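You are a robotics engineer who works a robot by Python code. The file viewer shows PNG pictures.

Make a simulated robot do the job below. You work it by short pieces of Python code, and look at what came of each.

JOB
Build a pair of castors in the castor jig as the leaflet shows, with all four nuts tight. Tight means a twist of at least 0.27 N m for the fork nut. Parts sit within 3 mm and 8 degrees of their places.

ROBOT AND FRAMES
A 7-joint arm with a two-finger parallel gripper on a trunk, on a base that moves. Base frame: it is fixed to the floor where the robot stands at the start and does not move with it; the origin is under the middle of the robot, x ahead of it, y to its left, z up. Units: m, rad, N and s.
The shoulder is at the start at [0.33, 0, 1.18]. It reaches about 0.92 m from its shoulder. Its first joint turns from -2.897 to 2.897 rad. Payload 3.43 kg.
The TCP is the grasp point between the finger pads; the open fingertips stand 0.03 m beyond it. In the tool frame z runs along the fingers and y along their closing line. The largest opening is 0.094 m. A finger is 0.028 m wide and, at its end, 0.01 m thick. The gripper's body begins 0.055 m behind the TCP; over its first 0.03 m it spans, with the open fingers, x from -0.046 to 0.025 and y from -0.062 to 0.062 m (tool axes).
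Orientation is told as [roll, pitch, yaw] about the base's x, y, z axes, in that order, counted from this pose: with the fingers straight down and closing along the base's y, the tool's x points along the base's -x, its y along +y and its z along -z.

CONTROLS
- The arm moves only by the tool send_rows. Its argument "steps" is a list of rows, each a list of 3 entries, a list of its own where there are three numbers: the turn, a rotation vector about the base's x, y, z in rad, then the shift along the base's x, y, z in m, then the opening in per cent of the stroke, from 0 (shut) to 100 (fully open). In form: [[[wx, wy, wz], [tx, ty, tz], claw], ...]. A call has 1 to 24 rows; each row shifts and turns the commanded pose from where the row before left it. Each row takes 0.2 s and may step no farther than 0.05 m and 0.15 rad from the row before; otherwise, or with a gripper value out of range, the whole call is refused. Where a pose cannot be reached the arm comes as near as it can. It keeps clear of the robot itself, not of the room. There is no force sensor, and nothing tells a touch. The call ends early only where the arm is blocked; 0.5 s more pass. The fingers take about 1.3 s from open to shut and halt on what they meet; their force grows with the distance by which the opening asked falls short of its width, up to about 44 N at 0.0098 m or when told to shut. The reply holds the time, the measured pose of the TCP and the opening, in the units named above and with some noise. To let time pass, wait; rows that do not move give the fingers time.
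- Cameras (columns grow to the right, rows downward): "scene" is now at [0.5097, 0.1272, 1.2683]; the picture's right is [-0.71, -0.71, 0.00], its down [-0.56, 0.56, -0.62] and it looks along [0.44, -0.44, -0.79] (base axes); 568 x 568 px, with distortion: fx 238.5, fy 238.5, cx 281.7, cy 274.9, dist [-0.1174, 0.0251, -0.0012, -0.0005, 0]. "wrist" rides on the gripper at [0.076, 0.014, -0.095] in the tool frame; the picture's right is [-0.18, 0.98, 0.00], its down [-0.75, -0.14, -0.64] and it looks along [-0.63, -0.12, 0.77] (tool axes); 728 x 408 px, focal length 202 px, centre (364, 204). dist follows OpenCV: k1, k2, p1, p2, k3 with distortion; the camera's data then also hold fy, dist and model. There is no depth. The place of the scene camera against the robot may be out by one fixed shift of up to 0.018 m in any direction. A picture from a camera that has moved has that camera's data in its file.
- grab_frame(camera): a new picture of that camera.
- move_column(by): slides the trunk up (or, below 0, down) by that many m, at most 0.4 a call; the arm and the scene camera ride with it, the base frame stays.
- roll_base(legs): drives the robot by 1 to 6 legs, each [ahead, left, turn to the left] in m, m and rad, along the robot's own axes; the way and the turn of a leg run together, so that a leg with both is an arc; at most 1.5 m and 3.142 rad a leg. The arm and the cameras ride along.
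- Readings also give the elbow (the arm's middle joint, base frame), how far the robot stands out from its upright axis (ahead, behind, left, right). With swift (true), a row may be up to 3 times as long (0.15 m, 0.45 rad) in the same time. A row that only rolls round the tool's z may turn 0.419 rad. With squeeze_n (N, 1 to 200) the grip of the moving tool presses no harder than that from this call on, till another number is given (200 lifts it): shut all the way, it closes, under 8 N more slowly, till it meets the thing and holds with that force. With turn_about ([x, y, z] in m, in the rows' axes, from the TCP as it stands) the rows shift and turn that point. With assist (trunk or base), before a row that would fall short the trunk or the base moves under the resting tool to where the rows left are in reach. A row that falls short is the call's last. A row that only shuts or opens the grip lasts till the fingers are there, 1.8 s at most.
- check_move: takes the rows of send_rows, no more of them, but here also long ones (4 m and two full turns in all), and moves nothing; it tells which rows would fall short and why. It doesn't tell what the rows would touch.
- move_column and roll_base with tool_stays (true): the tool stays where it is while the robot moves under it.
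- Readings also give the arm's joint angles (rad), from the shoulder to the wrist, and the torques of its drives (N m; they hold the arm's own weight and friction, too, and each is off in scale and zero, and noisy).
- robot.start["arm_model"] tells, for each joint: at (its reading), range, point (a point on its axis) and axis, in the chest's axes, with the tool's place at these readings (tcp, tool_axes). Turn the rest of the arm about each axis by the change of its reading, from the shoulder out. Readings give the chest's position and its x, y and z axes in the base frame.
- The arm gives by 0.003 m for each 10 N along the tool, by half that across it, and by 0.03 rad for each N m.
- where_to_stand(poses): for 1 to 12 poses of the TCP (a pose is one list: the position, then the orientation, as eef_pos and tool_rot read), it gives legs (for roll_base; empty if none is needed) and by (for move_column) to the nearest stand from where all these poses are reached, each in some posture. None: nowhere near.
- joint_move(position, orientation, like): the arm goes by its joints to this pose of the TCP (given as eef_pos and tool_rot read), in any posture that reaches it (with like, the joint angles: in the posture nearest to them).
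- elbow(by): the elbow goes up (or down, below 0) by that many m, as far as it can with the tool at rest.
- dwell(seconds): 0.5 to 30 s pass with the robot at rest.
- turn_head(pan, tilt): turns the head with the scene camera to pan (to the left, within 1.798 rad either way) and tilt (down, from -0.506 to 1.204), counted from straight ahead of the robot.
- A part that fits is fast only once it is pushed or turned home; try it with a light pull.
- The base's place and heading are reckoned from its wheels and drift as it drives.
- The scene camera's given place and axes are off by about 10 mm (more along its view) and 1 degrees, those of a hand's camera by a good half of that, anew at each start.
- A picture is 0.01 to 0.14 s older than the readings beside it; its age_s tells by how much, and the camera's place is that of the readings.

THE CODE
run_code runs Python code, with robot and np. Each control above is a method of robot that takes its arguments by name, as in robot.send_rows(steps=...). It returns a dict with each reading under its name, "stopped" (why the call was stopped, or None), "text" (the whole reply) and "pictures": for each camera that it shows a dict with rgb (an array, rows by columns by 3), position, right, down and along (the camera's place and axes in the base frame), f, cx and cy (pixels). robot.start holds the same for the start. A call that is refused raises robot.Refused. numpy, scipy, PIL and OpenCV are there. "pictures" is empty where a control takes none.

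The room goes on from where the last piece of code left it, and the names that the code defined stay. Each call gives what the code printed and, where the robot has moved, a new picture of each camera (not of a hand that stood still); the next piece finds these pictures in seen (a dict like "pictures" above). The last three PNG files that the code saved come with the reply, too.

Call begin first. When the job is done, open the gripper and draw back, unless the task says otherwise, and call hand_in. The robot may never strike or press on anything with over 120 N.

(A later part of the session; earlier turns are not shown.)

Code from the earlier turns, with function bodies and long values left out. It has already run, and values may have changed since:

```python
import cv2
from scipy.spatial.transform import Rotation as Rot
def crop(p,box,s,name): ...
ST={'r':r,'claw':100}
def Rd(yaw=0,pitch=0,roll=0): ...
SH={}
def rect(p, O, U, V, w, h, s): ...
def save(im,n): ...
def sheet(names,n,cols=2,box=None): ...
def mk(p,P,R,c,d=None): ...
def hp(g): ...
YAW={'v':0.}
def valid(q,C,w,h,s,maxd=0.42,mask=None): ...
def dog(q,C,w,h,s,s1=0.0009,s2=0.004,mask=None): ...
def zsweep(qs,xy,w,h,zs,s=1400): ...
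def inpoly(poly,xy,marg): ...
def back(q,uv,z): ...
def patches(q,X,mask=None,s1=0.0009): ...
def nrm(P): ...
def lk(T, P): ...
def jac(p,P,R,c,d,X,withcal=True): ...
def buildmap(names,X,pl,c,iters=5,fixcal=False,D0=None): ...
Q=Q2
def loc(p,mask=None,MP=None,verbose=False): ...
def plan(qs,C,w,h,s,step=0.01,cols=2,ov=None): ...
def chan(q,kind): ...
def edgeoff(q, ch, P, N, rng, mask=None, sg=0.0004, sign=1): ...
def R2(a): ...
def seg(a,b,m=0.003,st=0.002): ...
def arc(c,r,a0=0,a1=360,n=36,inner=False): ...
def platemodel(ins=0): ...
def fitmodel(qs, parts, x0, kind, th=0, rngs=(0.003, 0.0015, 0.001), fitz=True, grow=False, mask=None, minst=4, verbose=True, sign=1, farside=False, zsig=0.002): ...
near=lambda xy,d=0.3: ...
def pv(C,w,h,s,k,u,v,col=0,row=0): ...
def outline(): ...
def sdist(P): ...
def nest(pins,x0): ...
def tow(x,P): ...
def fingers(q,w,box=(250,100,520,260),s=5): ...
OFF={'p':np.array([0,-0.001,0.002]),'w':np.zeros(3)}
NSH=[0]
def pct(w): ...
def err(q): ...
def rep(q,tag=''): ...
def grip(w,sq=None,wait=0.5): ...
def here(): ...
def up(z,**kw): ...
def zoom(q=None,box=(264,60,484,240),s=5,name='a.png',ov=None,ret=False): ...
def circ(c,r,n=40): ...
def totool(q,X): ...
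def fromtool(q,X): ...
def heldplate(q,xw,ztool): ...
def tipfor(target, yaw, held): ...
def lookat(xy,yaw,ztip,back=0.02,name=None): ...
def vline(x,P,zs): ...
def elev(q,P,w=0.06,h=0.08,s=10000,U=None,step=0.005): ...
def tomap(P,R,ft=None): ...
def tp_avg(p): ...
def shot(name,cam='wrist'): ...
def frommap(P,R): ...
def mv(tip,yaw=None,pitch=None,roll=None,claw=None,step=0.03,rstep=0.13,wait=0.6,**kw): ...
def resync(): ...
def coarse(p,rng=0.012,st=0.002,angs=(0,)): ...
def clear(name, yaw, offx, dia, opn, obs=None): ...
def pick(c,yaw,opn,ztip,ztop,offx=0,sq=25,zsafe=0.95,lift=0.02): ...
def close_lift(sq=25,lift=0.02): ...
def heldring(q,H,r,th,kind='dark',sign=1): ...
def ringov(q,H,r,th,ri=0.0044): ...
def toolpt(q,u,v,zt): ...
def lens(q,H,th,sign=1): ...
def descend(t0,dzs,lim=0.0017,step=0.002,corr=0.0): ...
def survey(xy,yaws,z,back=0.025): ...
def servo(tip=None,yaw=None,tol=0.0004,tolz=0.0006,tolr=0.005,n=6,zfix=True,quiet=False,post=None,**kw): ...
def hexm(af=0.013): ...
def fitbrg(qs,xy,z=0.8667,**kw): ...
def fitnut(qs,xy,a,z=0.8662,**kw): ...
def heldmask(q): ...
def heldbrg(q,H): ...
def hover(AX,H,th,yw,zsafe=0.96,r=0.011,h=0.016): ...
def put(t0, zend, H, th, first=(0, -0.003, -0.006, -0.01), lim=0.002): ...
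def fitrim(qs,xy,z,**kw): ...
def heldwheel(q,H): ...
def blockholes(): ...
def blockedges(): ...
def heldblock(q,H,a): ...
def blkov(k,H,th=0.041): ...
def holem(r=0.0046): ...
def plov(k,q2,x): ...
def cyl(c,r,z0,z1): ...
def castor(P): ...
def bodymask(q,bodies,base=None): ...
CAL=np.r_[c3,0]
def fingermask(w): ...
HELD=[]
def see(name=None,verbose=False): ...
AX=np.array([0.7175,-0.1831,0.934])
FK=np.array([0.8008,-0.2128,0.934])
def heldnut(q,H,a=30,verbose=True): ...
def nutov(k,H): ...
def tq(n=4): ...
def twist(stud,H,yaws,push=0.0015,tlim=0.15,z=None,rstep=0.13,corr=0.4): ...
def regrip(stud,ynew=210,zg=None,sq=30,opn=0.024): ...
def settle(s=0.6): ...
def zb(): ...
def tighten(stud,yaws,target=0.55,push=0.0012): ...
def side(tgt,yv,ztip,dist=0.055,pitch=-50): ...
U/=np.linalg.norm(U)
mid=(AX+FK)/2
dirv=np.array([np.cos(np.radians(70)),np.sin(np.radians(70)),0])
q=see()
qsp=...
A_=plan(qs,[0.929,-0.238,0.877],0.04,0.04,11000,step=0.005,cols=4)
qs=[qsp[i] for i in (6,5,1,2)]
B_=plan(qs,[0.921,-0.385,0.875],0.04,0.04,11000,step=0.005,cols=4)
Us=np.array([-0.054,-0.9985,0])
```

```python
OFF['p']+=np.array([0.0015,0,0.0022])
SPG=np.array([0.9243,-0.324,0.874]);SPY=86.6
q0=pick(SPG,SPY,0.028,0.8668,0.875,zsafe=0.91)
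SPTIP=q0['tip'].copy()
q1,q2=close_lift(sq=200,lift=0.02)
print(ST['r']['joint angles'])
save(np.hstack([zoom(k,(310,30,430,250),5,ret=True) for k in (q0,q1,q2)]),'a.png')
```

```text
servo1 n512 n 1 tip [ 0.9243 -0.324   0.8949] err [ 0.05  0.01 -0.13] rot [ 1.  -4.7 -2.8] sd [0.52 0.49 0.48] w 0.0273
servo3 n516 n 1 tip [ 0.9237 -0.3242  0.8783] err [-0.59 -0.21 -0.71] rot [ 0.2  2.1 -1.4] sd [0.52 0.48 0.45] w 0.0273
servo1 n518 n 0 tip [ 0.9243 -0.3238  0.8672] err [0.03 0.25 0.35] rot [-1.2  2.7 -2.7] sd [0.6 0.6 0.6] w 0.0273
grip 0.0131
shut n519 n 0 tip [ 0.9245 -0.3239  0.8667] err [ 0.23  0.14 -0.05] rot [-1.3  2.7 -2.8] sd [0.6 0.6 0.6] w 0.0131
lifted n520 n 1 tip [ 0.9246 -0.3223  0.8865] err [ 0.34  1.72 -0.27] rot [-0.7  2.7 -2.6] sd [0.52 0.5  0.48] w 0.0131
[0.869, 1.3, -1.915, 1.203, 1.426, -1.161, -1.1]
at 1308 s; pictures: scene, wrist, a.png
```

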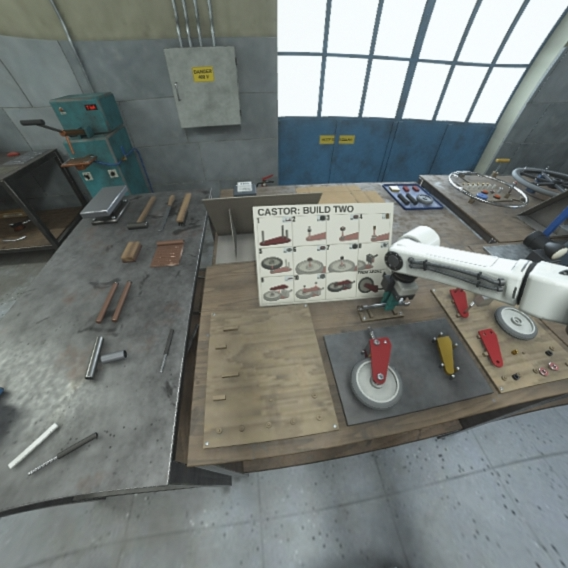

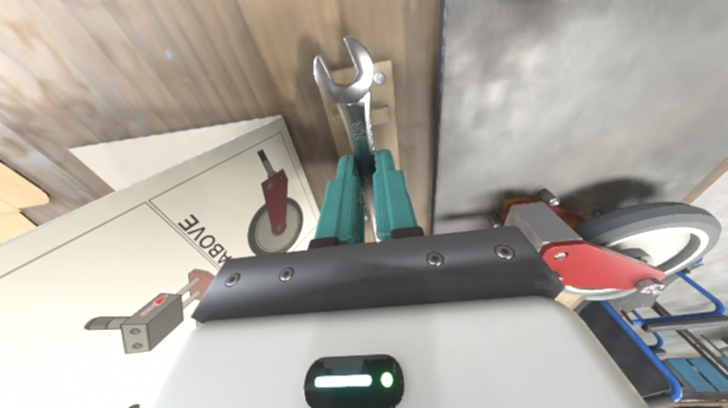

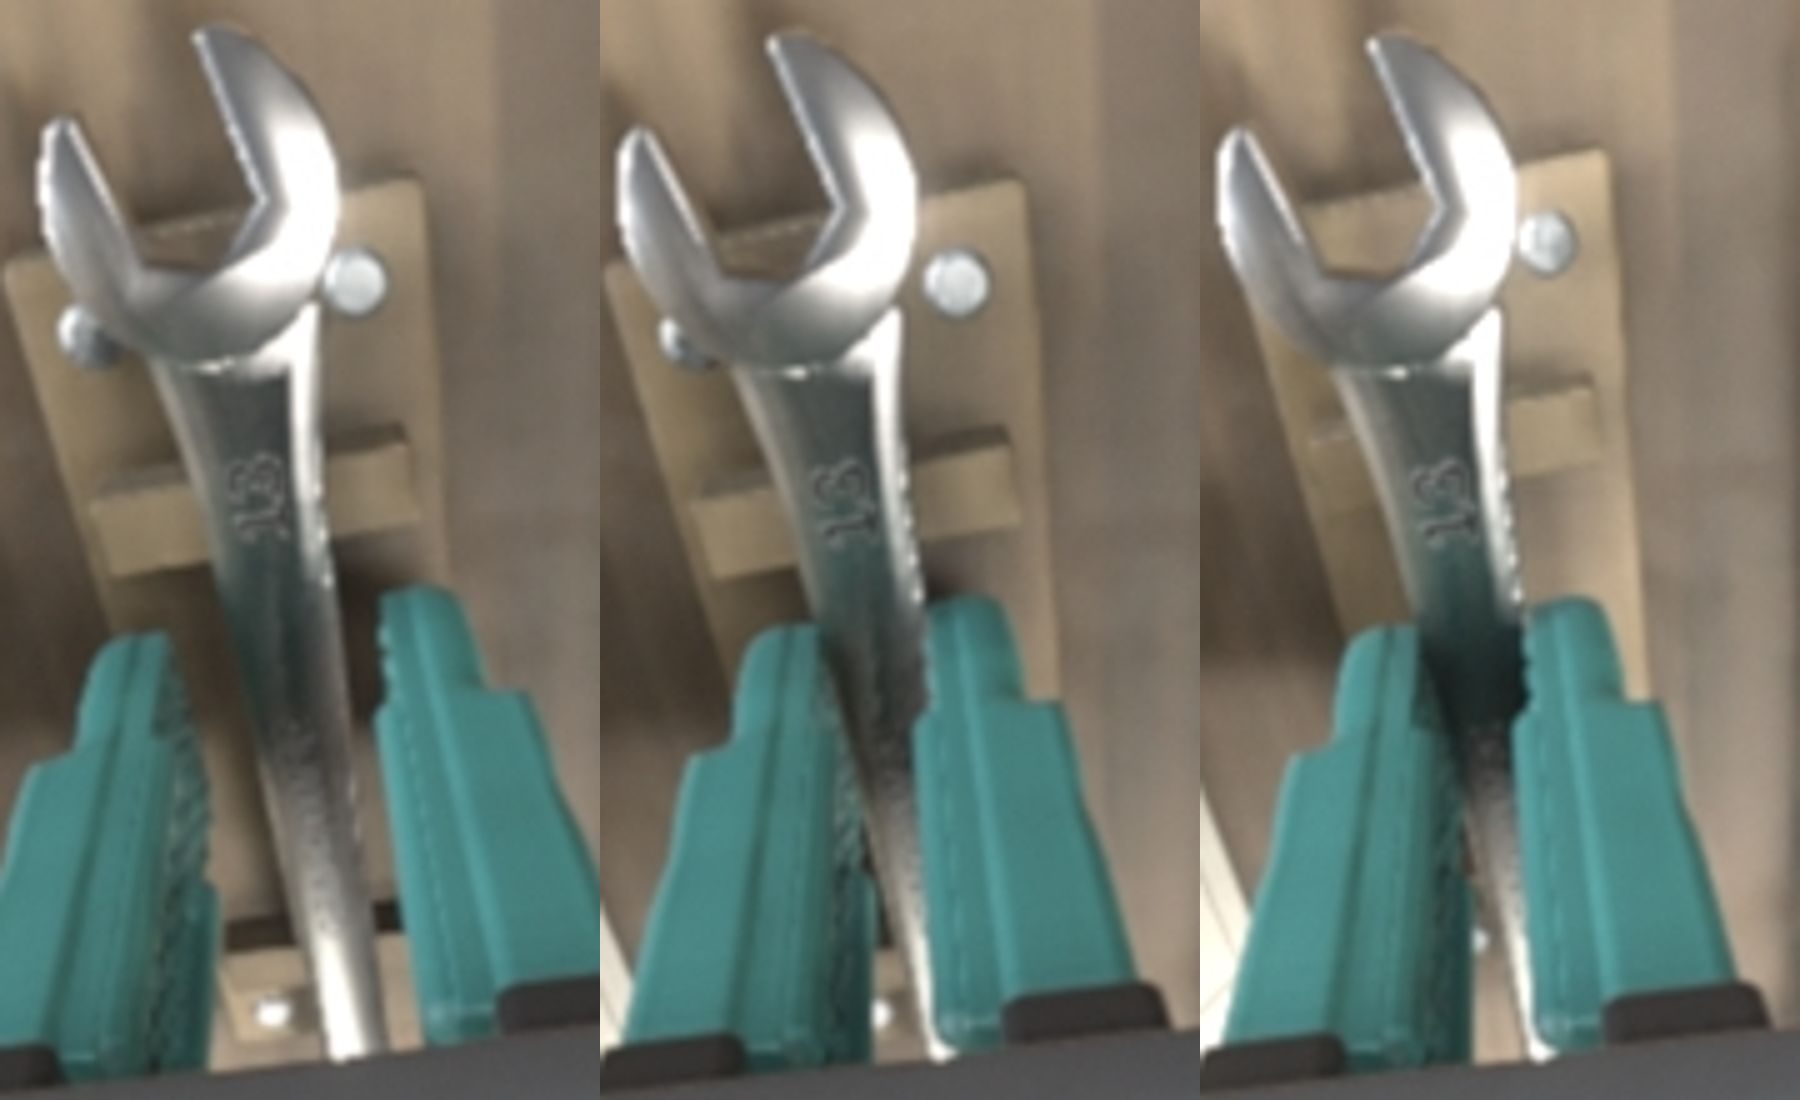

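```python
import inspect
q2=Q['n520'];print(q2['tip'],q2['tcp'],here(),YAW)
save(q2['rgb'],'a.png')
zoom(q2,box=(290,20,400,130),s=8,name='b.png')
zoom(q1,box=(290,20,400,130),s=8,name='c.png')
print(q1['tip'],q0['tip'])
print(robot.start['arm_model'])
print({k:v for k,v in ST['r'].items() if k not in('pictures','text')})
```

```text
[ 0.9246 -0.3223  0.8865] [ 0.9247 -0.3223  0.9165] [ 0.9243 -0.324   0.8868] {'v': np.float64(86.6)}
[ 0.9245 -0.3239  0.8667] [ 0.9243 -0.3238  0.8672]
{'at': [1.85895, 1.65056, -0.97599, 2.14623, 1.99299, -2.0101, 0.40753], 'range': [[-2.86234, 2.86234], [-1.15192, 2.16421], [-2.56563, 2.56563], [0.03491, 2.56563], [-2.86234, 2.86234], [-2.00713, 2.00713], [-3.00197, 3.00197]], 'point': [[-0.0001, 0.0001, 0.1003], [-0.0001, 0.0001, 0.0003], [-0.0317, -0.1063, 0.0091], [-0.0749, -0.3617, 0.0508], [0.0201, -0.358, 0.1095], [0.2316, -0.3371, 0.2047], [0.2316, -0.3371, 0.1347]], 'axis': [[0.0001, -0.0001, -1.0], [-0.9588, 0.2841, -0.0001], [-0.2832, -0.9557, 0.0798], [-0.5186, 0.2226, 0.8255], [0.831, 0.3586, 0.4253], [0.3962, -0.9182, 0.0], [0.0001, 0.0, -1.0]], 'slides': [False, False, False, False, False, False, False], 'tcp': [0.2316, -0.3371, -0.0003], 'tool_axes': [[-1.0, 0.0002, -0.0001], [0.0002, 1.0, 0.0], [0.0001, 0.0, -1.0]]}
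{'stopped': None, 't': 1307.6, 'eef_pos': [0.9255, -0.3209, 0.9168], 'tool_rot': [0.003, 0.001, 1.508], 'gripper_width': 0.0131, 'joint angles': [0.869, 1.3, -1.915, 1.203, 1.426, -1.161, -1.1], 'joint torques': [1.92, 22.43, 8.66, 1.2, -0.88, -0.34, -0.29], 'elbow': [0.6104, -0.3513, 1.2551], 'trunk travel left (down, up)': [-0.566, 0.044], 'robot x, y, heading': [0.0231, -0.0995, 0.006], 'stands out': [0.95, 0.45, 0.345, 0.346], 'chest position': [0.3539, -0.0999, 1.3698], 'chest axes': [[1.0, 0.0009, -0.0002], [-0.0009, 1.0, 0.0001], [0.0002, -0.0001, 1.0]], 'head pan, tilt': [-0.201, 0.799]}
at 1308 s; pictures: a.png, b.png, c.png
```

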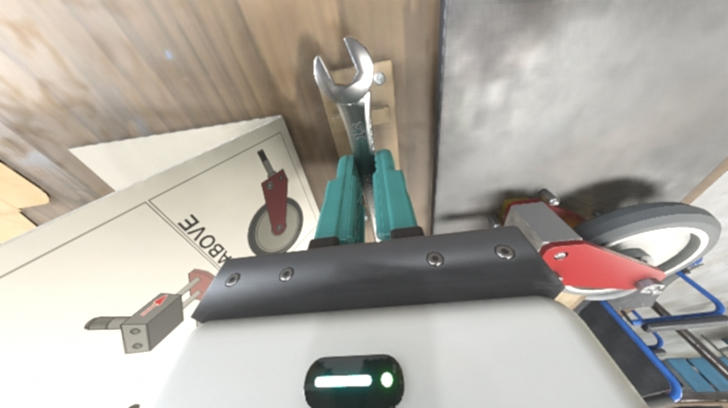

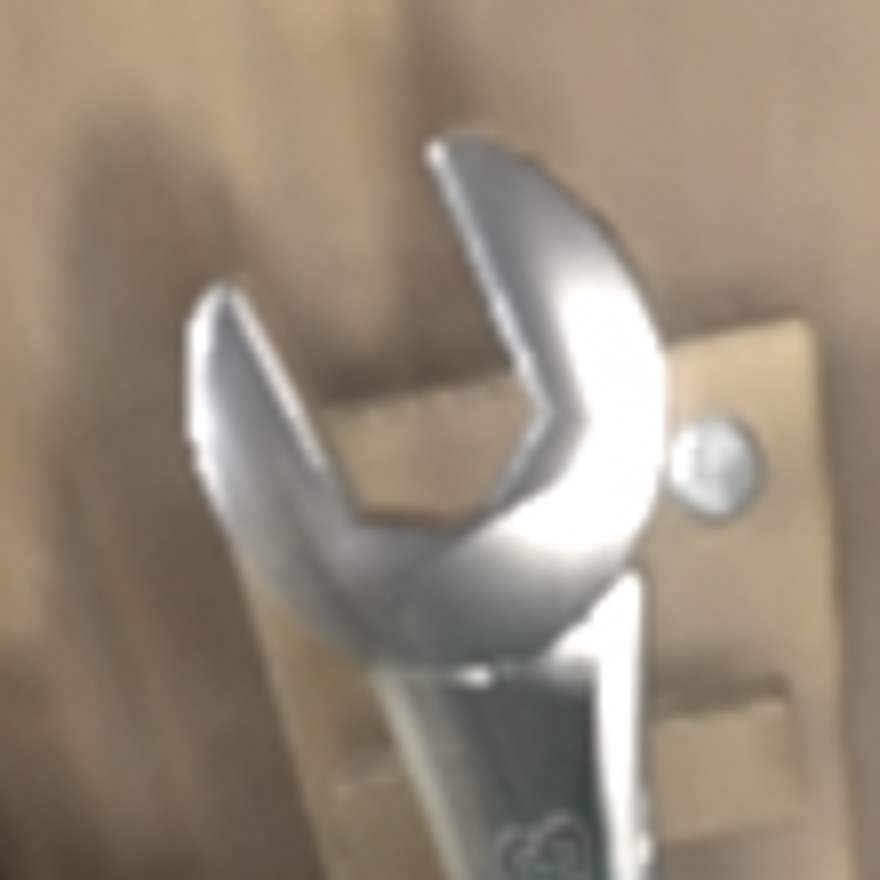

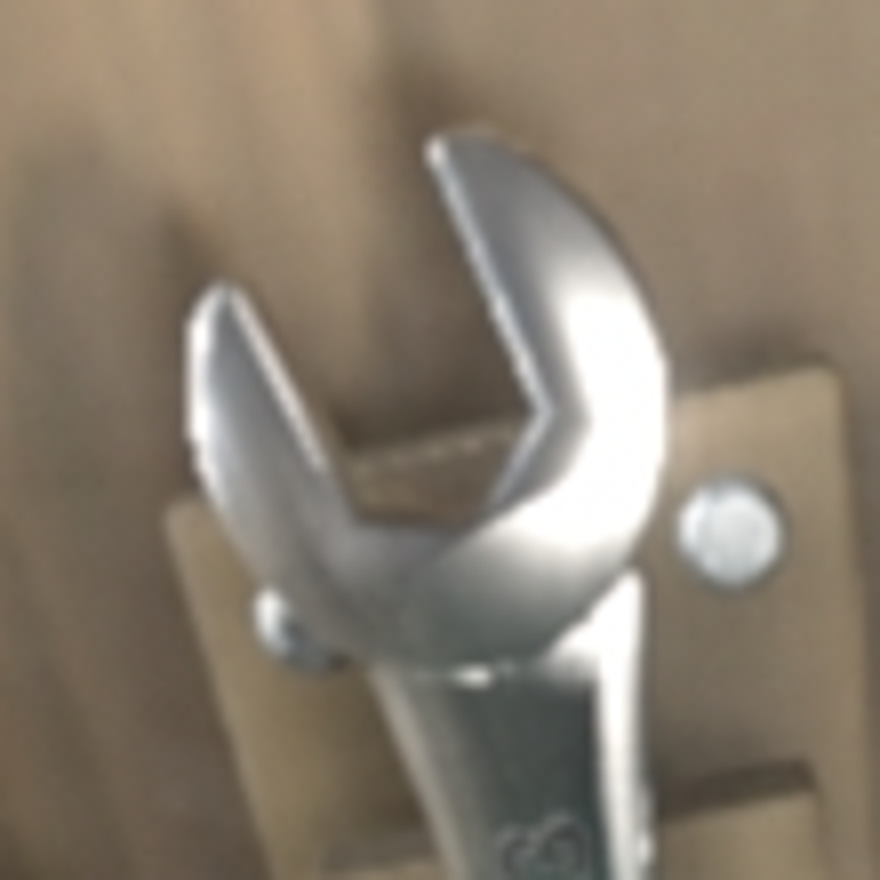

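```python
def toolrect(q,c,zt,w=0.04,h=0.04,s=20000,ov=None,step=0.005):
    # picture of the plane tool z = zt; up = tool +x, right = tool +y
    P=fromtool(q,[c[0],c[1],zt])[0]
    im=rect(q,P,q['R'][:,1],-q['R'][:,0],w,h,s).copy()
    for x in np.arange(np.ceil((c[0]-h/2)/step)*step,c[0]+h/2,step):
        v=int(round((c[0]-x+h/2)*s));im[min(v,im.shape[0]-1),::6]=(0,255,255);cv2.putText(im,'%.0f'%(x*1e3),(2,v-2),0,0.45,(0,255,255),1)
    for y in np.arange(np.ceil((c[1]-w/2)/step)*step,c[1]+w/2,step):
        u=int(round((y-c[1]+w/2)*s));im[::6,min(u,im.shape[1]-1)]=(0,255,255);cv2.putText(im,'%.0f'%(y*1e3),(u+2,12),0,0.45,(0,255,255),1)
    for o in ov or []:
        o=np.array(o);pts=np.stack([(o[:,1]-c[1]+w/2)*s,(c[0]-o[:,0]+h/2)*s],1)
        cv2.polylines(im,[np.round(pts*16).astype(np.int32)],True,(0,255,0),1,cv2.LINE_AA,4)
    return im
save(toolrect(q2,(0.062,0),0.0217),'a.png')
```

```text
at 1308 s; pictures: a.png
```

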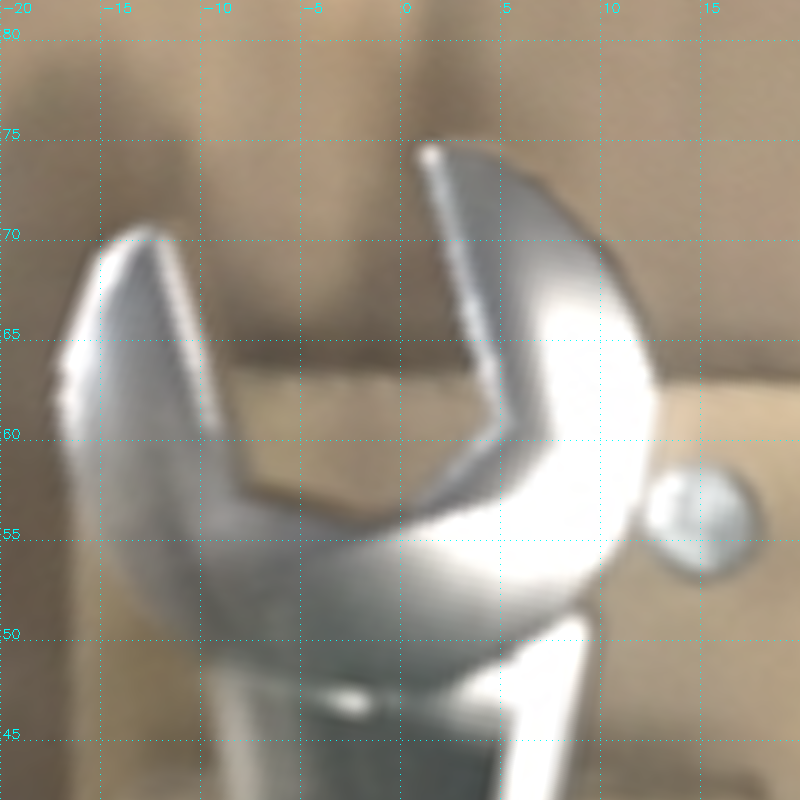

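```python
HS=np.array([0.0629,-0.0029,0.0247]);JU=np.array([np.cos(np.radians(15.1)),-np.sin(np.radians(15.1)),0]);JN=np.array([-JU[1],JU[0],0])
def box3(x0,x1,y0,y1,z0,z1): return np.array([(x,y,z) for x in (x0,x1) for y in (y0,y1) for z in (z0,z1)])
HELD[:]=[box3(0.045,0.078,-0.02,0.016,0.02,0.029),box3(-0.11,0.05,-0.012,0.012,0.02,0.029)]
def jawov(zt=0.0217):
    c=HS.copy();c[2]=zt;g=0.00665
    return np.array([c+0.0094*JU+g*JN,c-0.00385*JU+g*JN,c-0.0077*JU,c-0.00385*JU-g*JN,c+0.0094*JU-g*JN])
def sptip(stud,yaw,ztip,back=0.0,side=0.0):
    t=tipfor(stud,yaw,HS+back*JU+side*JN);t[2]=ztip;return t
up(0.96,step=0.02)
mv(sptip(FK,75,0.96,0.025),75)
q=servo(sptip(FK,75,0.94,0.025),75)
qa=q
save(np.hstack([zoom(q,box=(290,0,400,110),s=6,ret=True),plan([q],[FK[0],FK[1],0.930],0.033,0.033,20000,0.005,cols=1)]),'a.png')
print(FK,AX)
```

```text
servo5 n526 n 80 tip [ 0.8149 -0.1258  0.94  ] err [ 0.64  0.3  -0.03] rot [-6.   3.5  1.3] sd [0.11 0.14 0.09] w 0.0131
[ 0.8008 -0.2126  0.934 ] [ 0.7178 -0.1828  0.934 ]
at 1320 s; pictures: scene, wrist, a.png
```

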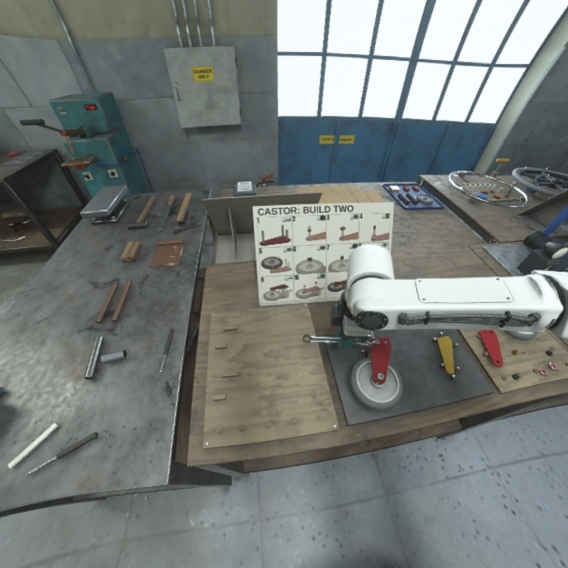

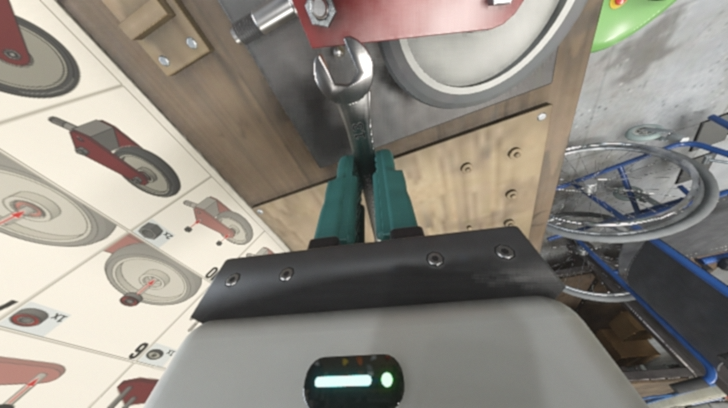

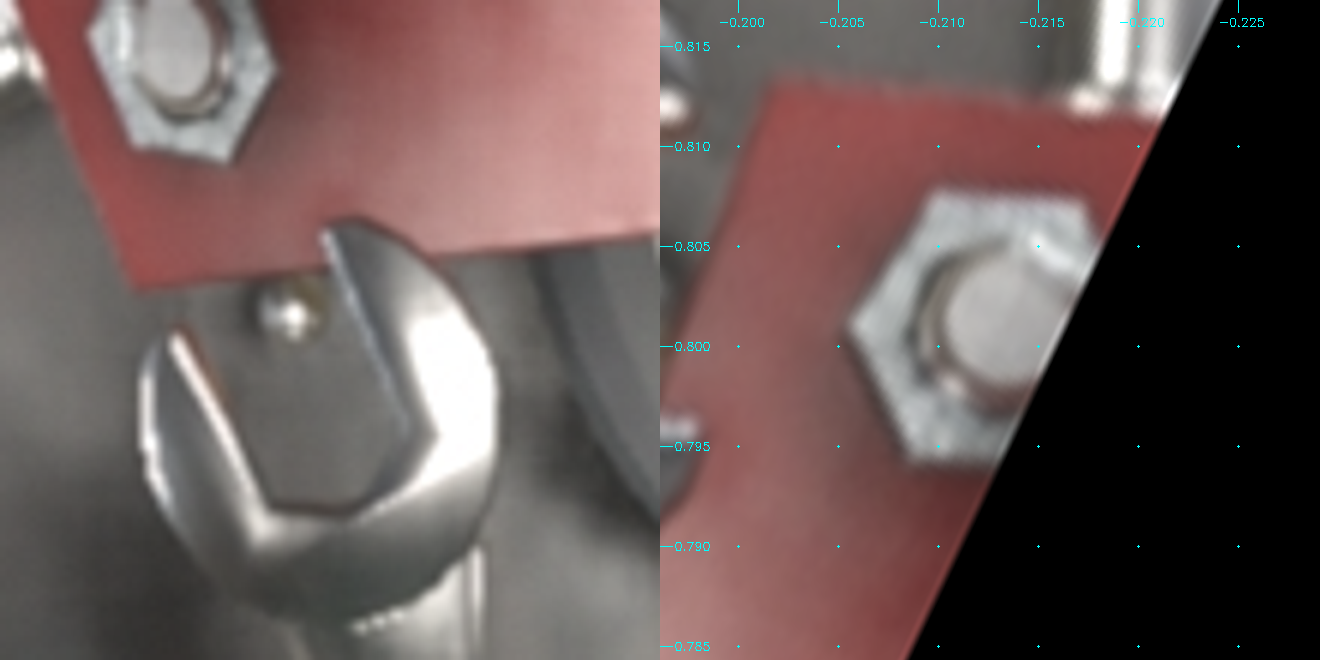

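```python
q=servo(sptip(FK,73,0.94,0.016),73,tolr=0.007)
x=fitnut([q],FK[:2],-3,z=0.930,fitz=False)
def hexov(c,a,z,af=0.013): return np.array([[c[0]+af/np.sqrt(3)*np.cos(t),c[1]+af/np.sqrt(3)*np.sin(t),z] for t in np.radians(np.arange(30,390,60)+a)])
save(np.hstack([zoom(q,box=(290,0,400,110),s=6,ret=True),plan([q],[FK[0],FK[1],0.930],0.033,0.033,20000,0.005,cols=1,ov=[hexov(x,np.degrees(x[3]),0.93)])]),'a.png')
```

```text
servo3 n530 n 79 tip [ 0.8169 -0.1354  0.9397] err [-0.04  0.26 -0.33] rot [-2.3 -1.9 -3.2] sd [0.12 0.14 0.09] w 0.0131
fit [ 0.8007 -0.2131  0.93  ] ang -3.02 grow -0.10 n 81 med 0.18 parts [-0.01, 0.08, 0.18, -0.01, 0.05, 0.3, -0.4]
at 1324 s; pictures: scene, wrist, a.png
```

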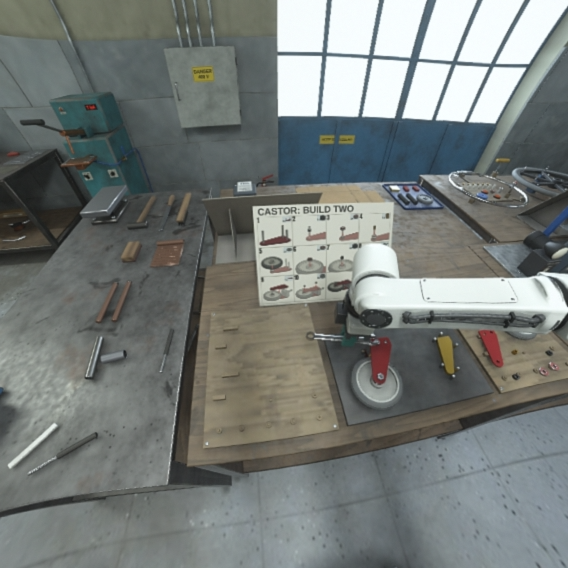

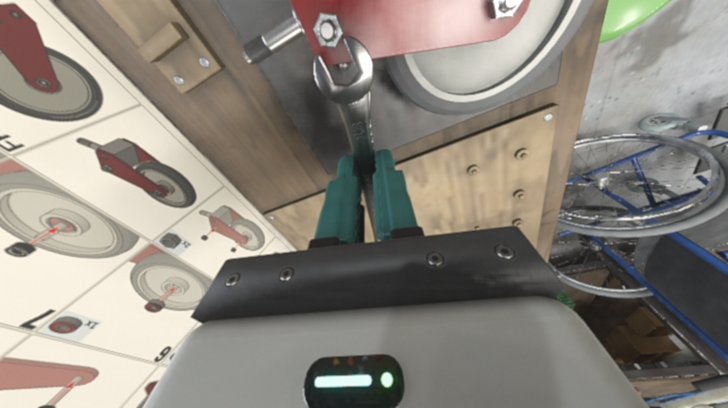

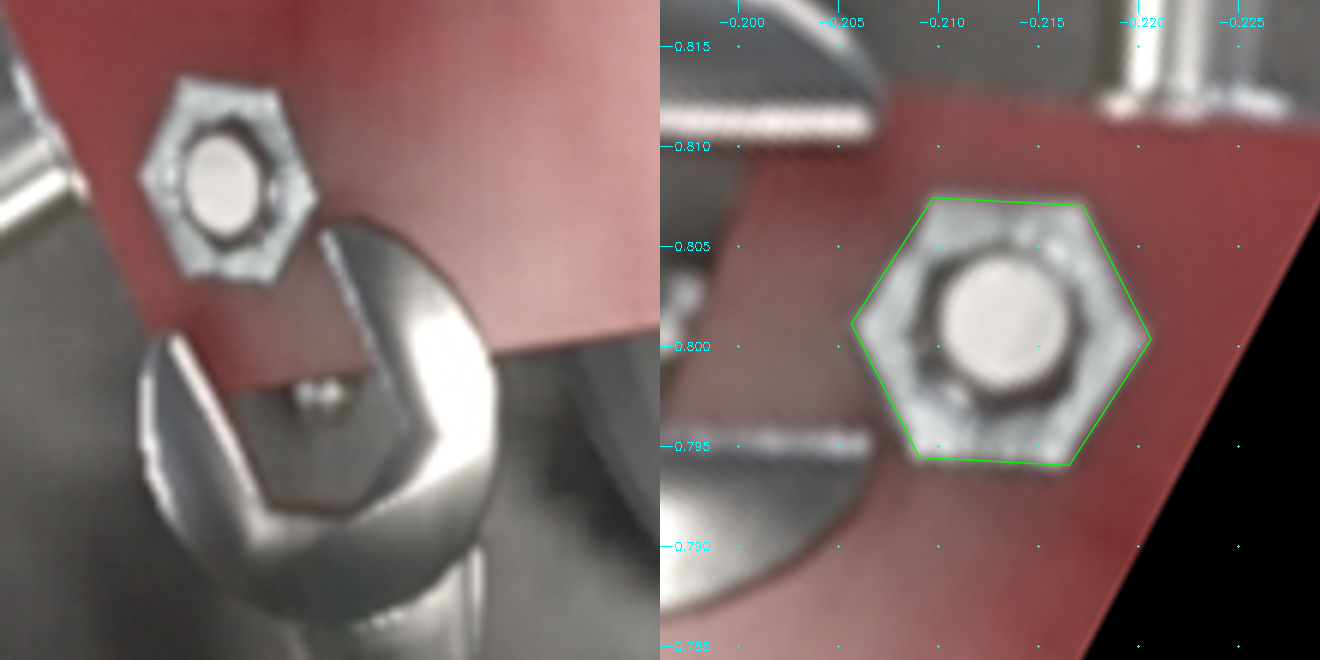

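```python
AM=robot.start['arm_model']
def axes(r):
    qn=np.array(r['joint angles']);C=np.array(r['chest axes']).T;c0=np.array(r['chest position'])
    Rr=np.eye(3);t=np.zeros(3);Ps=[];As=[]
    for i in range(7):
        p=Rr@np.array(AM['point'][i])+t;a=Rr@np.array(AM['axis'][i]);Ps.append(C@p+c0);As.append(C@a)
        Ri=Rot.from_rotvec(a*(qn[i]-AM['at'][i])).as_matrix();Rr=Ri@Rr;t=Ri@(t-p)+p
    return np.array(Ps),np.array(As),C@(Rr@np.array(AM['tcp'])+t)+c0
print(axes(ST['r'])[2],ST['r']['eef_pos'])
def tqs(n=4):
    v=[settle(0.5)['joint torques'] for i in range(n)];return np.mean(v,0),np.std(v,0)
NF=np.array([0.8007,-0.2131,0.93])
DRY={}
mv(sptip(NF,78,0.94),78)
for y in range(72,-49,-6):
    mv(sptip(NF,y,0.94),y,wait=0,rstep=0.06);m,s=tqs(4);q=see();e,w=err(q);DRY[y]=(m,np.array(ST['r']['joint angles']),e,w)
    print(y,np.round(m,2),np.round(s,2),np.round(e*1e3,1),np.round(w*1e3,1),q['n'],ST['r']['chest position'][2])
print(ST['r']['joint angles'])
```

```text
[ 0.8169 -0.1357  0.97  ] [0.8165, -0.1347, 0.9707]
72 [ 1.41 16.85 10.33  3.33 -0.96 -0.32 -0.29] [0.34 0.3  0.29 0.27 0.05 0.03 0.05] [ 0.7 -0.1 -0.4] [-3.8 -0.3 -1.5] 62 1.3684
66 [ 1.18 17.22 10.58  2.9  -0.94 -0.32 -0.23] [0.21 0.22 0.12 0.24 0.03 0.07 0.04] [1.1 0.3 0. ] [-3.5  0.8  0.1] 67 1.3695
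60 [ 1.45 17.4  10.39  3.22 -0.95 -0.33 -0.25] [0.35 0.44 0.12 0.19 0.06 0.02 0.05] [0.6 0.5 0.3] [-3.9  2.6 -6.4] 83 1.3695
54 [ 1.48 17.42 10.21  3.24 -0.97 -0.32 -0.28] [0.26 0.33 0.28 0.29 0.02 0.05 0.05] [-0.3  0.4 -0.5] [-3.6 -6.4 -2.4] 91 1.3695
48 [ 1.23 17.48 10.6   2.94 -0.92 -0.33 -0.31] [0.26 0.3  0.11 0.18 0.05 0.04 0.05] [-0.6  0.9 -0.5] [-5.1 -5.2  0.1] 112 1.3695
42 [ 1.32 17.65 10.43  3.25 -0.91 -0.37 -0.27] [0.27 0.15 0.17 0.07 0.07 0.05 0.02] [-0.4  0.3 -0.4] [-5.1 -2.1  0.7] 132 1.3684
36 [ 1.43 17.81 10.43  3.32 -0.96 -0.34 -0.26] [0.1  0.26 0.11 0.11 0.04 0.04 0.02] [ 0.2  0.2 -0.1] [-4.9 -0.4 -1.4] 154 1.3684
30 [ 1.43 17.95 10.48  3.31 -0.98 -0.33 -0.22] [0.37 0.31 0.19 0.18 0.04 0.04 0.07] [-0.2 -0.2  0.6] [-4.5  1.1  1.2] 175 1.3684
24 [ 1.5  18.02 10.52  3.49 -0.98 -0.31 -0.24] [0.27 0.51 0.33 0.11 0.04 0.02 0.04] [-0.4  0.4  0.7] [-3.9  2.8  1.6] 189 1.3684
18 [ 1.42 18.1  10.46  3.58 -0.98 -0.32 -0.29] [0.26 0.1  0.2  0.21 0.02 0.03 0.04] [0.2 0.1 0. ] [-4.8  1.2 -3.6] 180 1.3698
12 [ 1.38 17.83 10.61  3.46 -0.94 -0.34 -0.27] [0.21 0.32 0.31 0.25 0.06 0.04 0.04] [-0.5 -1.  -0. ] [-3.5  1.7 -0.3] 171 1.3698
6 [ 1.29 18.26 10.48  3.7  -0.93 -0.32 -0.31] [0.13 0.2  0.48 0.14 0.05 0.06 0.05] [-0.2 -0.5 -0.2] [-3.9  1.9  2.2] 154 1.3698
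0 [ 1.29 18.3  10.42  3.53 -0.99 -0.3  -0.28] [0.14 0.1  0.28 0.26 0.02 0.02 0.01] [ 0.1 -0.2  0.1] [-4.3  1.7 -1.1] 141 1.3708
-6 [ 1.28 18.1  10.34  3.71 -0.98 -0.31 -0.26] [0.23 0.18 0.29 0.06 0.02 0.08 0.05] [ 0.2 -0.4 -0.1] [-3.6  3.5  1.7] 126 1.3708
-12 [ 1.17 18.24 10.58  3.62 -1.   -0.33 -0.23] [0.15 0.45 0.23 0.1  0.01 0.04 0.05] [0.2 0.3 0.2] [-3.3  3.6  2. ] 116 1.3708
-18 [ 1.4  18.01 10.69  3.71 -0.95 -0.33 -0.24] [0.42 0.33 0.3  0.18 0.04 0.03 0.02] [ 0.6  0.  -0. ] [-3.8 -2.4  0.9] 112 1.3706
-24 [ 1.52 18.43 10.62  4.04 -0.98 -0.34 -0.23] [0.19 0.43 0.16 0.45 0.03 0.03 0.03] [ 0.3 -0.3 -0.2] [-4.6 -2.6  1.2] 107 1.3706
-30 [ 1.09 17.85 10.52  4.17 -0.95 -0.3  -0.28] [0.14 0.33 0.11 0.25 0.05 0.04 0.02] [ 0.3 -0.  -0.5] [-3.7 -1.   0.7] 99 1.3706
-36 [ 1.52 18.04 10.68  3.92 -0.93 -0.32 -0.27] [0.35 0.34 0.28 0.21 0.02 0.04 0.05] [-0.6  0.5  0.1] [-3.1  0.8 -0.1] 84 1.3706
-42 [ 1.32 17.85 10.3   4.12 -0.94 -0.29 -0.23] [0.18 0.4  0.13 0.16 0.01 0.04 0.01] [-0.6  0.4 -0.1] [-3.6  1.2 -1.2] 66 1.3704
-48 [ 1.36 17.65 10.36  4.32 -0.97 -0.29 -0.28] [0.27 0.09 0.08 0.17 0.03 0.07 0.05] [ 0.7 -0.6 -0.2] [-2.   2.   2.6] 58 1.3704
[1.133, 1.155, -1.74, 1.773, 1.127, -1.504, 1.529]
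at 1384 s; pictures: scene, wrist
```

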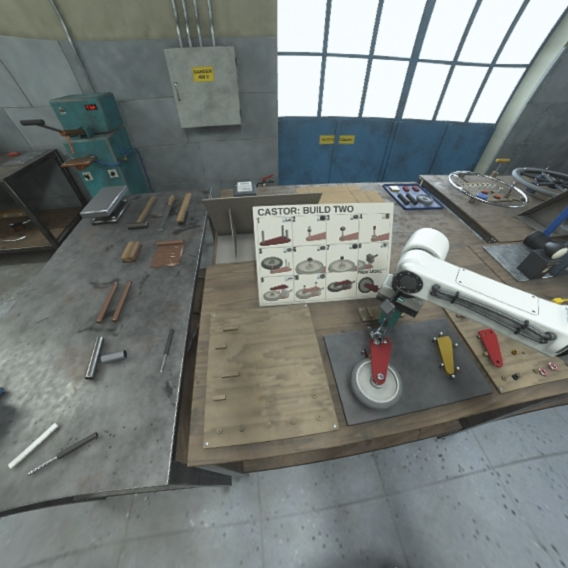

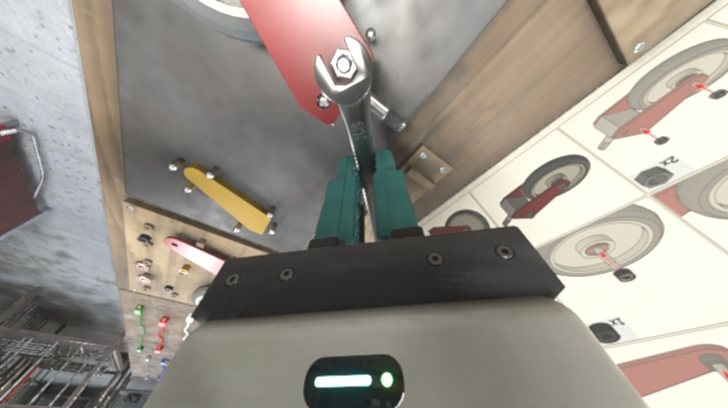

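```python
ys=np.array(sorted(DRY));Bm=np.array([DRY[y][0] for y in ys])
PB=[np.polyfit(ys,Bm[:,j],2 if j<4 else 0) for j in range(7)]
BASE={'f':lambda y:np.array([np.polyval(p,y) for p in PB]),'z':np.zeros(7)}
SIG=np.array([0.3,0.35,0.3,0.28,0.05,0.05,0.05])
def wrench(n=4,tag=''):
    m,s=tqs(n);r=ST['r'];Ps,As,tcp=axes(r);R=Rd(YAW['v']);J=tcp+R@HS
    d=m-BASE['f'](YAW['v'])-BASE['z']
    A=np.c_[np.cross(As,J-Ps),As];sg=np.hypot(SIG/np.sqrt(n),SIG*0.25)
    pr=np.diag([1e-3,1e-3,1e-2,1/0.03**2,1/0.03**2,1e-3]);H=(A/sg[:,None]**2).T@A+pr;w=np.linalg.solve(H,(A/sg[:,None]**2).T@d);sd=np.sqrt(np.diag(np.linalg.inv(H)))
    out=dict(Fu=w[:3]@(R@JU),Fn=w[:3]@(R@JN),Fz=w[2],T=-w[5],sdT=sd[5],d=d,m=m)
    print(tag,'yaw %.0f Fu %.1f Fn %.1f Fz %.1f T %.2f(+-%.2f) t7 %.2f w %.4f'%(YAW['v'],out['Fu'],out['Fn'],out['Fz'],out['T'],sd[5],d[6],r['gripper_width']),end=' ')
    return out
def zero(n=10):
    m,s=tqs(n);BASE['z']=m-BASE['f'](YAW['v']);print('zero',np.round(BASE['z'],2))
def jawerr(q,N):
    d=totool(q,N)[0]-HS;return d@JU,d@JN
def jawpic(q,N=None): return toolrect(q,(0.066,-0.003),0.0217,w=0.036,h=0.044,s=12000,ov=[jawov()])
mv(sptip(NF,72,0.94,0.02),72)
q=servo(sptip(NF,72,0.930,0.02),72,tolr=0.007)
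q=servo(sptip(NF,72,0.9228,0.02),72,tolr=0.007,step=0.004)
zero()
ims=[jawpic(q)]
for b in (0.016,0.013,0.011):
    mv(sptip(NF,72,0.9228,b),72,step=0.002,wait=0);o=wrench(3);q=see();print('jaw',np.round(np.array(jawerr(q,NF))*1e3,2),'z %.4f'%q['tip'][2]);ims.append(jawpic(q))
    if abs(o['Fu'])>4: break
save(np.hstack(ims),'a.png')
```

```text
servo1 n553 n 75 tip [ 0.8182 -0.1324  0.9302] err [-0.2  -0.03  0.19] rot [-1.4 -4.   3.5] sd [0.11 0.13 0.09] w 0.0131
servo4 n558 n 69 tip [ 0.8185 -0.1321  0.9223] err [ 0.15  0.27 -0.45] rot [-0.7 -2.9  3.3] sd [0.11 0.14 0.09] w 0.0131
zero [-0.09  0.17 -0.21  0.27  0.03  0.01  0.  ]
 yaw 72 Fu 0.1 Fn -0.1 Fz 0.3 T 0.03(+-0.03) t7 0.02 w 0.0131 jaw [15.82  0.06] z 0.9228
 yaw 72 Fu 0.2 Fn 0.3 Fz -0.1 T 0.02(+-0.03) t7 0.05 w 0.0131 jaw [12.83  0.16] z 0.9226
 yaw 72 Fu 0.4 Fn 0.4 Fz -0.7 T 0.00(+-0.03) t7 0.02 w 0.0131 jaw [10.84  0.02] z 0.9221
at 1408 s; pictures: scene, wrist, a.png
```

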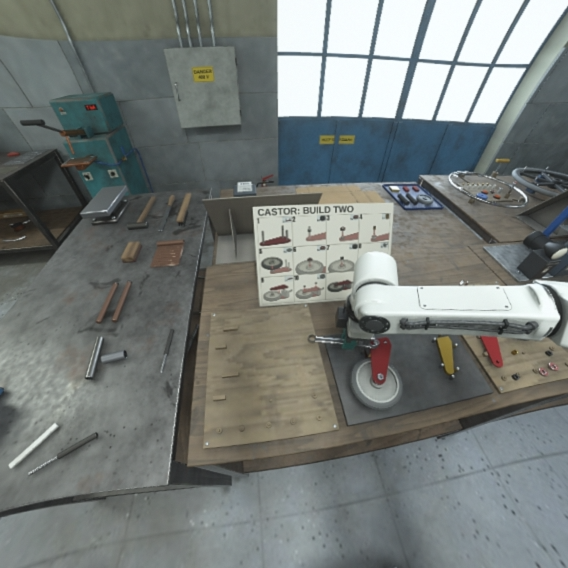

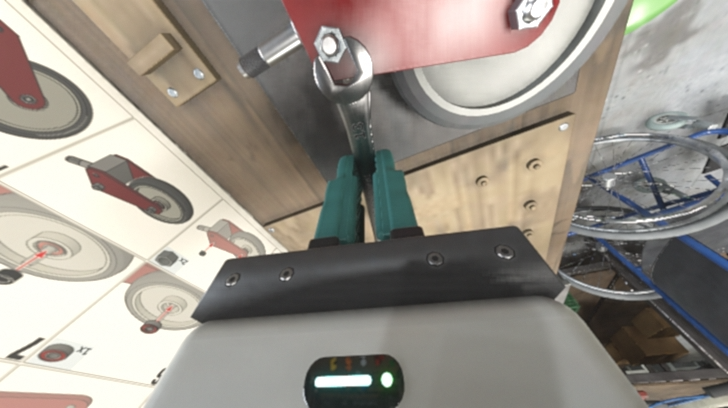

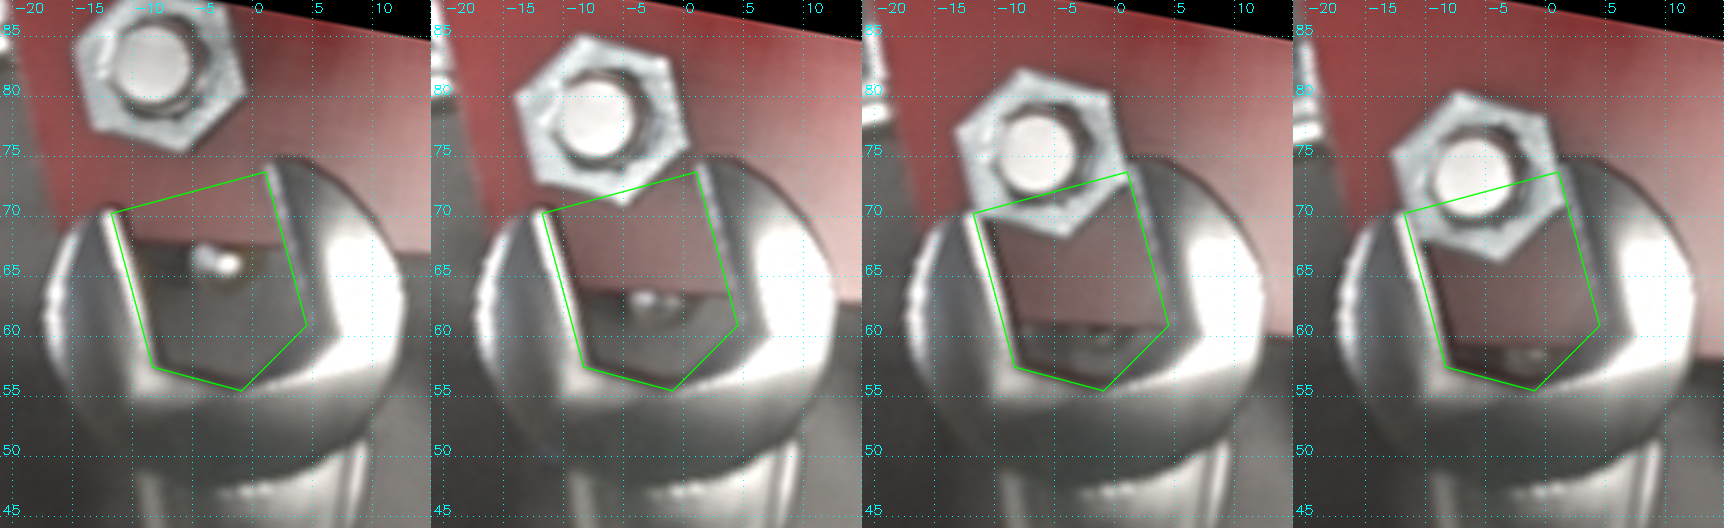

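```python
SP=dict(side=0.0,back=0.0007,z=0.9226)
def spturn(N,yaws,target=0.55,n=3,ims=None):
    for y in yaws:
        mv(sptip(N,y,SP['z'],SP['back'],SP['side']),y,wait=0,rstep=0.05,step=0.004);o=wrench(n);q=see();e,w=err(q)
        je=np.array(jawerr(q,N));print('jaw',np.round(je*1e3,2),'z %.4f rot %.1f side %.2f'%(q['tip'][2],w[2]*1e3,SP['side']*1e3))
        if ims is not None: ims.append(jawpic(q))
        SP['side']+=np.clip(0.5*0.00025*o['Fn'],-0.0005,0.0005)
        if o['Fu']>2: SP['back']+=0.0003
        if o['T']>target or abs(o['Fn'])>10 or ST['r']['gripper_width']>0.0138: return o
    return o
ims=[]
for b in (0.007,0.003,0.0007):
    mv(sptip(NF,72,0.9226,b),72,step=0.002,wait=0);o=wrench(3);q=see();print('jaw',np.round(np.array(jawerr(q,NF))*1e3,2),'z %.4f'%q['tip'][2])
    if abs(o['Fu'])>4: break
else:
    ims.append(jawpic(q));o=spturn(NF,[68,64,60,54,48],ims=ims)
save(np.hstack(ims[:1]+ims[-3:]),'a.png')
```

```text
yaw 72 Fu 0.1 Fn -0.1 Fz -0.4 T -0.01(+-0.03) t7 -0.03 w 0.0131 jaw [7.64 0.14] z 0.9218
 yaw 72 Fu 3.5 Fn 0.1 Fz -0.6 T -0.10(+-0.03) t7 -0.14 w 0.0131 jaw [ 4.84 -0.36] z 0.9229
 yaw 72 Fu 6.8 Fn 0.4 Fz -2.1 T -0.09(+-0.03) t7 -0.14 w 0.0131 jaw [ 3.52 -0.01] z 0.9236
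Traceback (most recent call last):
  File "code106", line 17, in <module>
    save(np.hstack(ims[:1]+ims[-3:]),'a.png')
         ~~~~~~~~~^^^^^^^^^^^^^^^^^^
ValueError: need at least one array to concatenate
at 1415 s; pictures: scene, wrist
```

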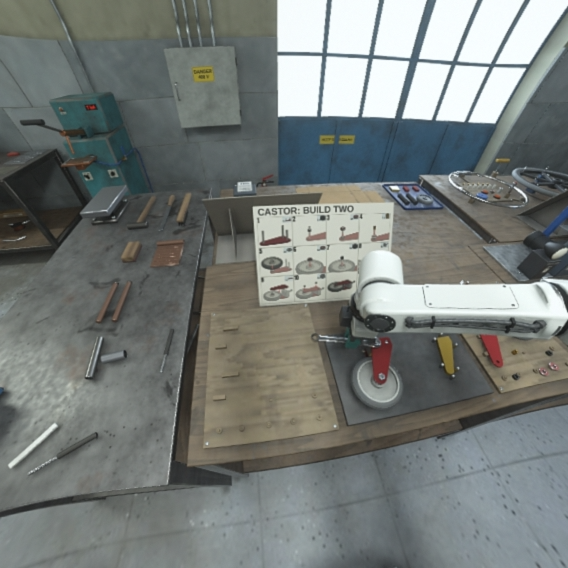

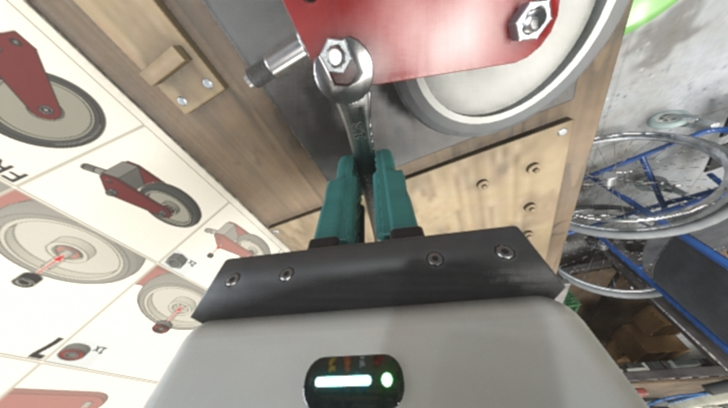

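```python
q=ST['q'];print(err(q))
save(np.hstack([jawpic(Q['n%d'%(NSH[0]-i)]) for i in (2,1,0)]),'a.png')
```

```text
(array([0.0002, 0.0029, 0.001 ]), array([ 0.0059, -0.0075,  0.    ]))
at 1415 s; pictures: a.png
```

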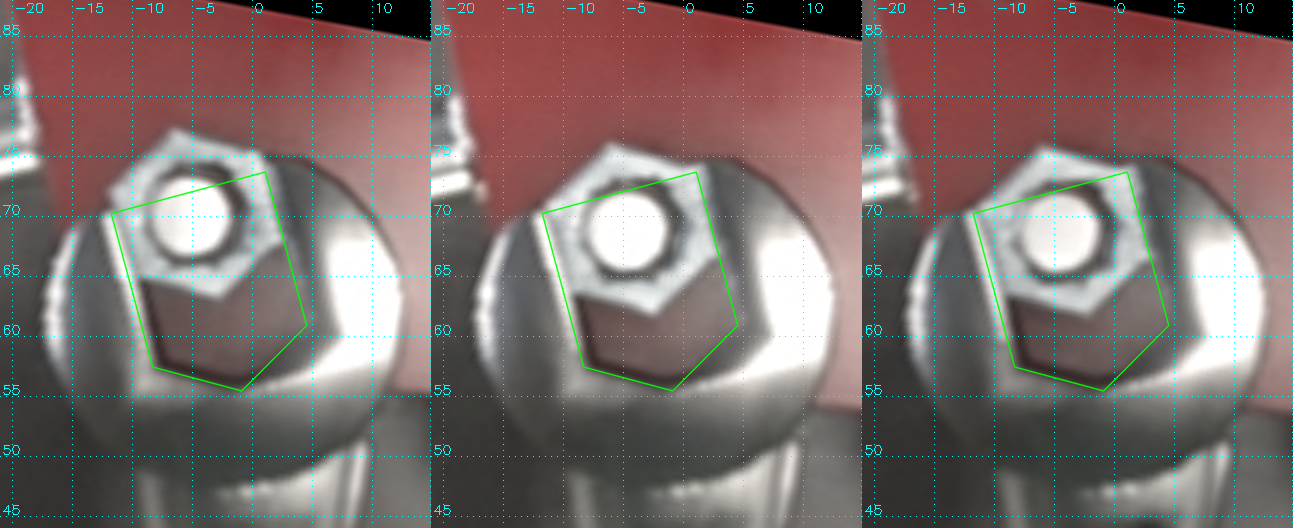

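```python
ims=[]
def spmove(N,y,b,n=3):
    mv(sptip(N,y,SP['z'],b,SP['side']),y,step=0.002,rstep=0.05,wait=0);o=wrench(n);q=see();print('jaw',np.round(np.array(jawerr(q,N))*1e3,2),'z %.4f'%q['tip'][2]);ims.append(jawpic(q));return o
o=spmove(NF,71,0.006)
o=spmove(NF,70.3,0.006)
for b in (0.0045,0.003,0.0015):
    o=spmove(NF,70.3,b)
    if o['Fu']>2: break
save(np.hstack(ims[-4:]),'a.png')
```

```text
yaw 71 Fu -0.2 Fn 1.6 Fz 0.1 T 0.00(+-0.03) t7 0.10 w 0.0131 jaw [5.88 0.79] z 0.9225
 yaw 70 Fu 0.2 Fn 0.3 Fz -0.1 T 0.00(+-0.03) t7 0.01 w 0.0131 jaw [6.1 0.2] z 0.9229
 yaw 70 Fu 0.3 Fn 2.0 Fz -0.5 T 0.04(+-0.03) t7 0.17 w 0.0131 jaw [5.27 0.03] z 0.9221
 yaw 70 Fu 1.2 Fn 2.9 Fz -0.2 T 0.03(+-0.03) t7 0.18 w 0.0131 jaw [ 4.26 -0.39] z 0.9230
 yaw 70 Fu 0.7 Fn 2.7 Fz -0.1 T -0.03(+-0.03) t7 0.12 w 0.0131 jaw [ 2.35 -0.07] z 0.9232
at 1426 s; pictures: scene, wrist, a.png
```

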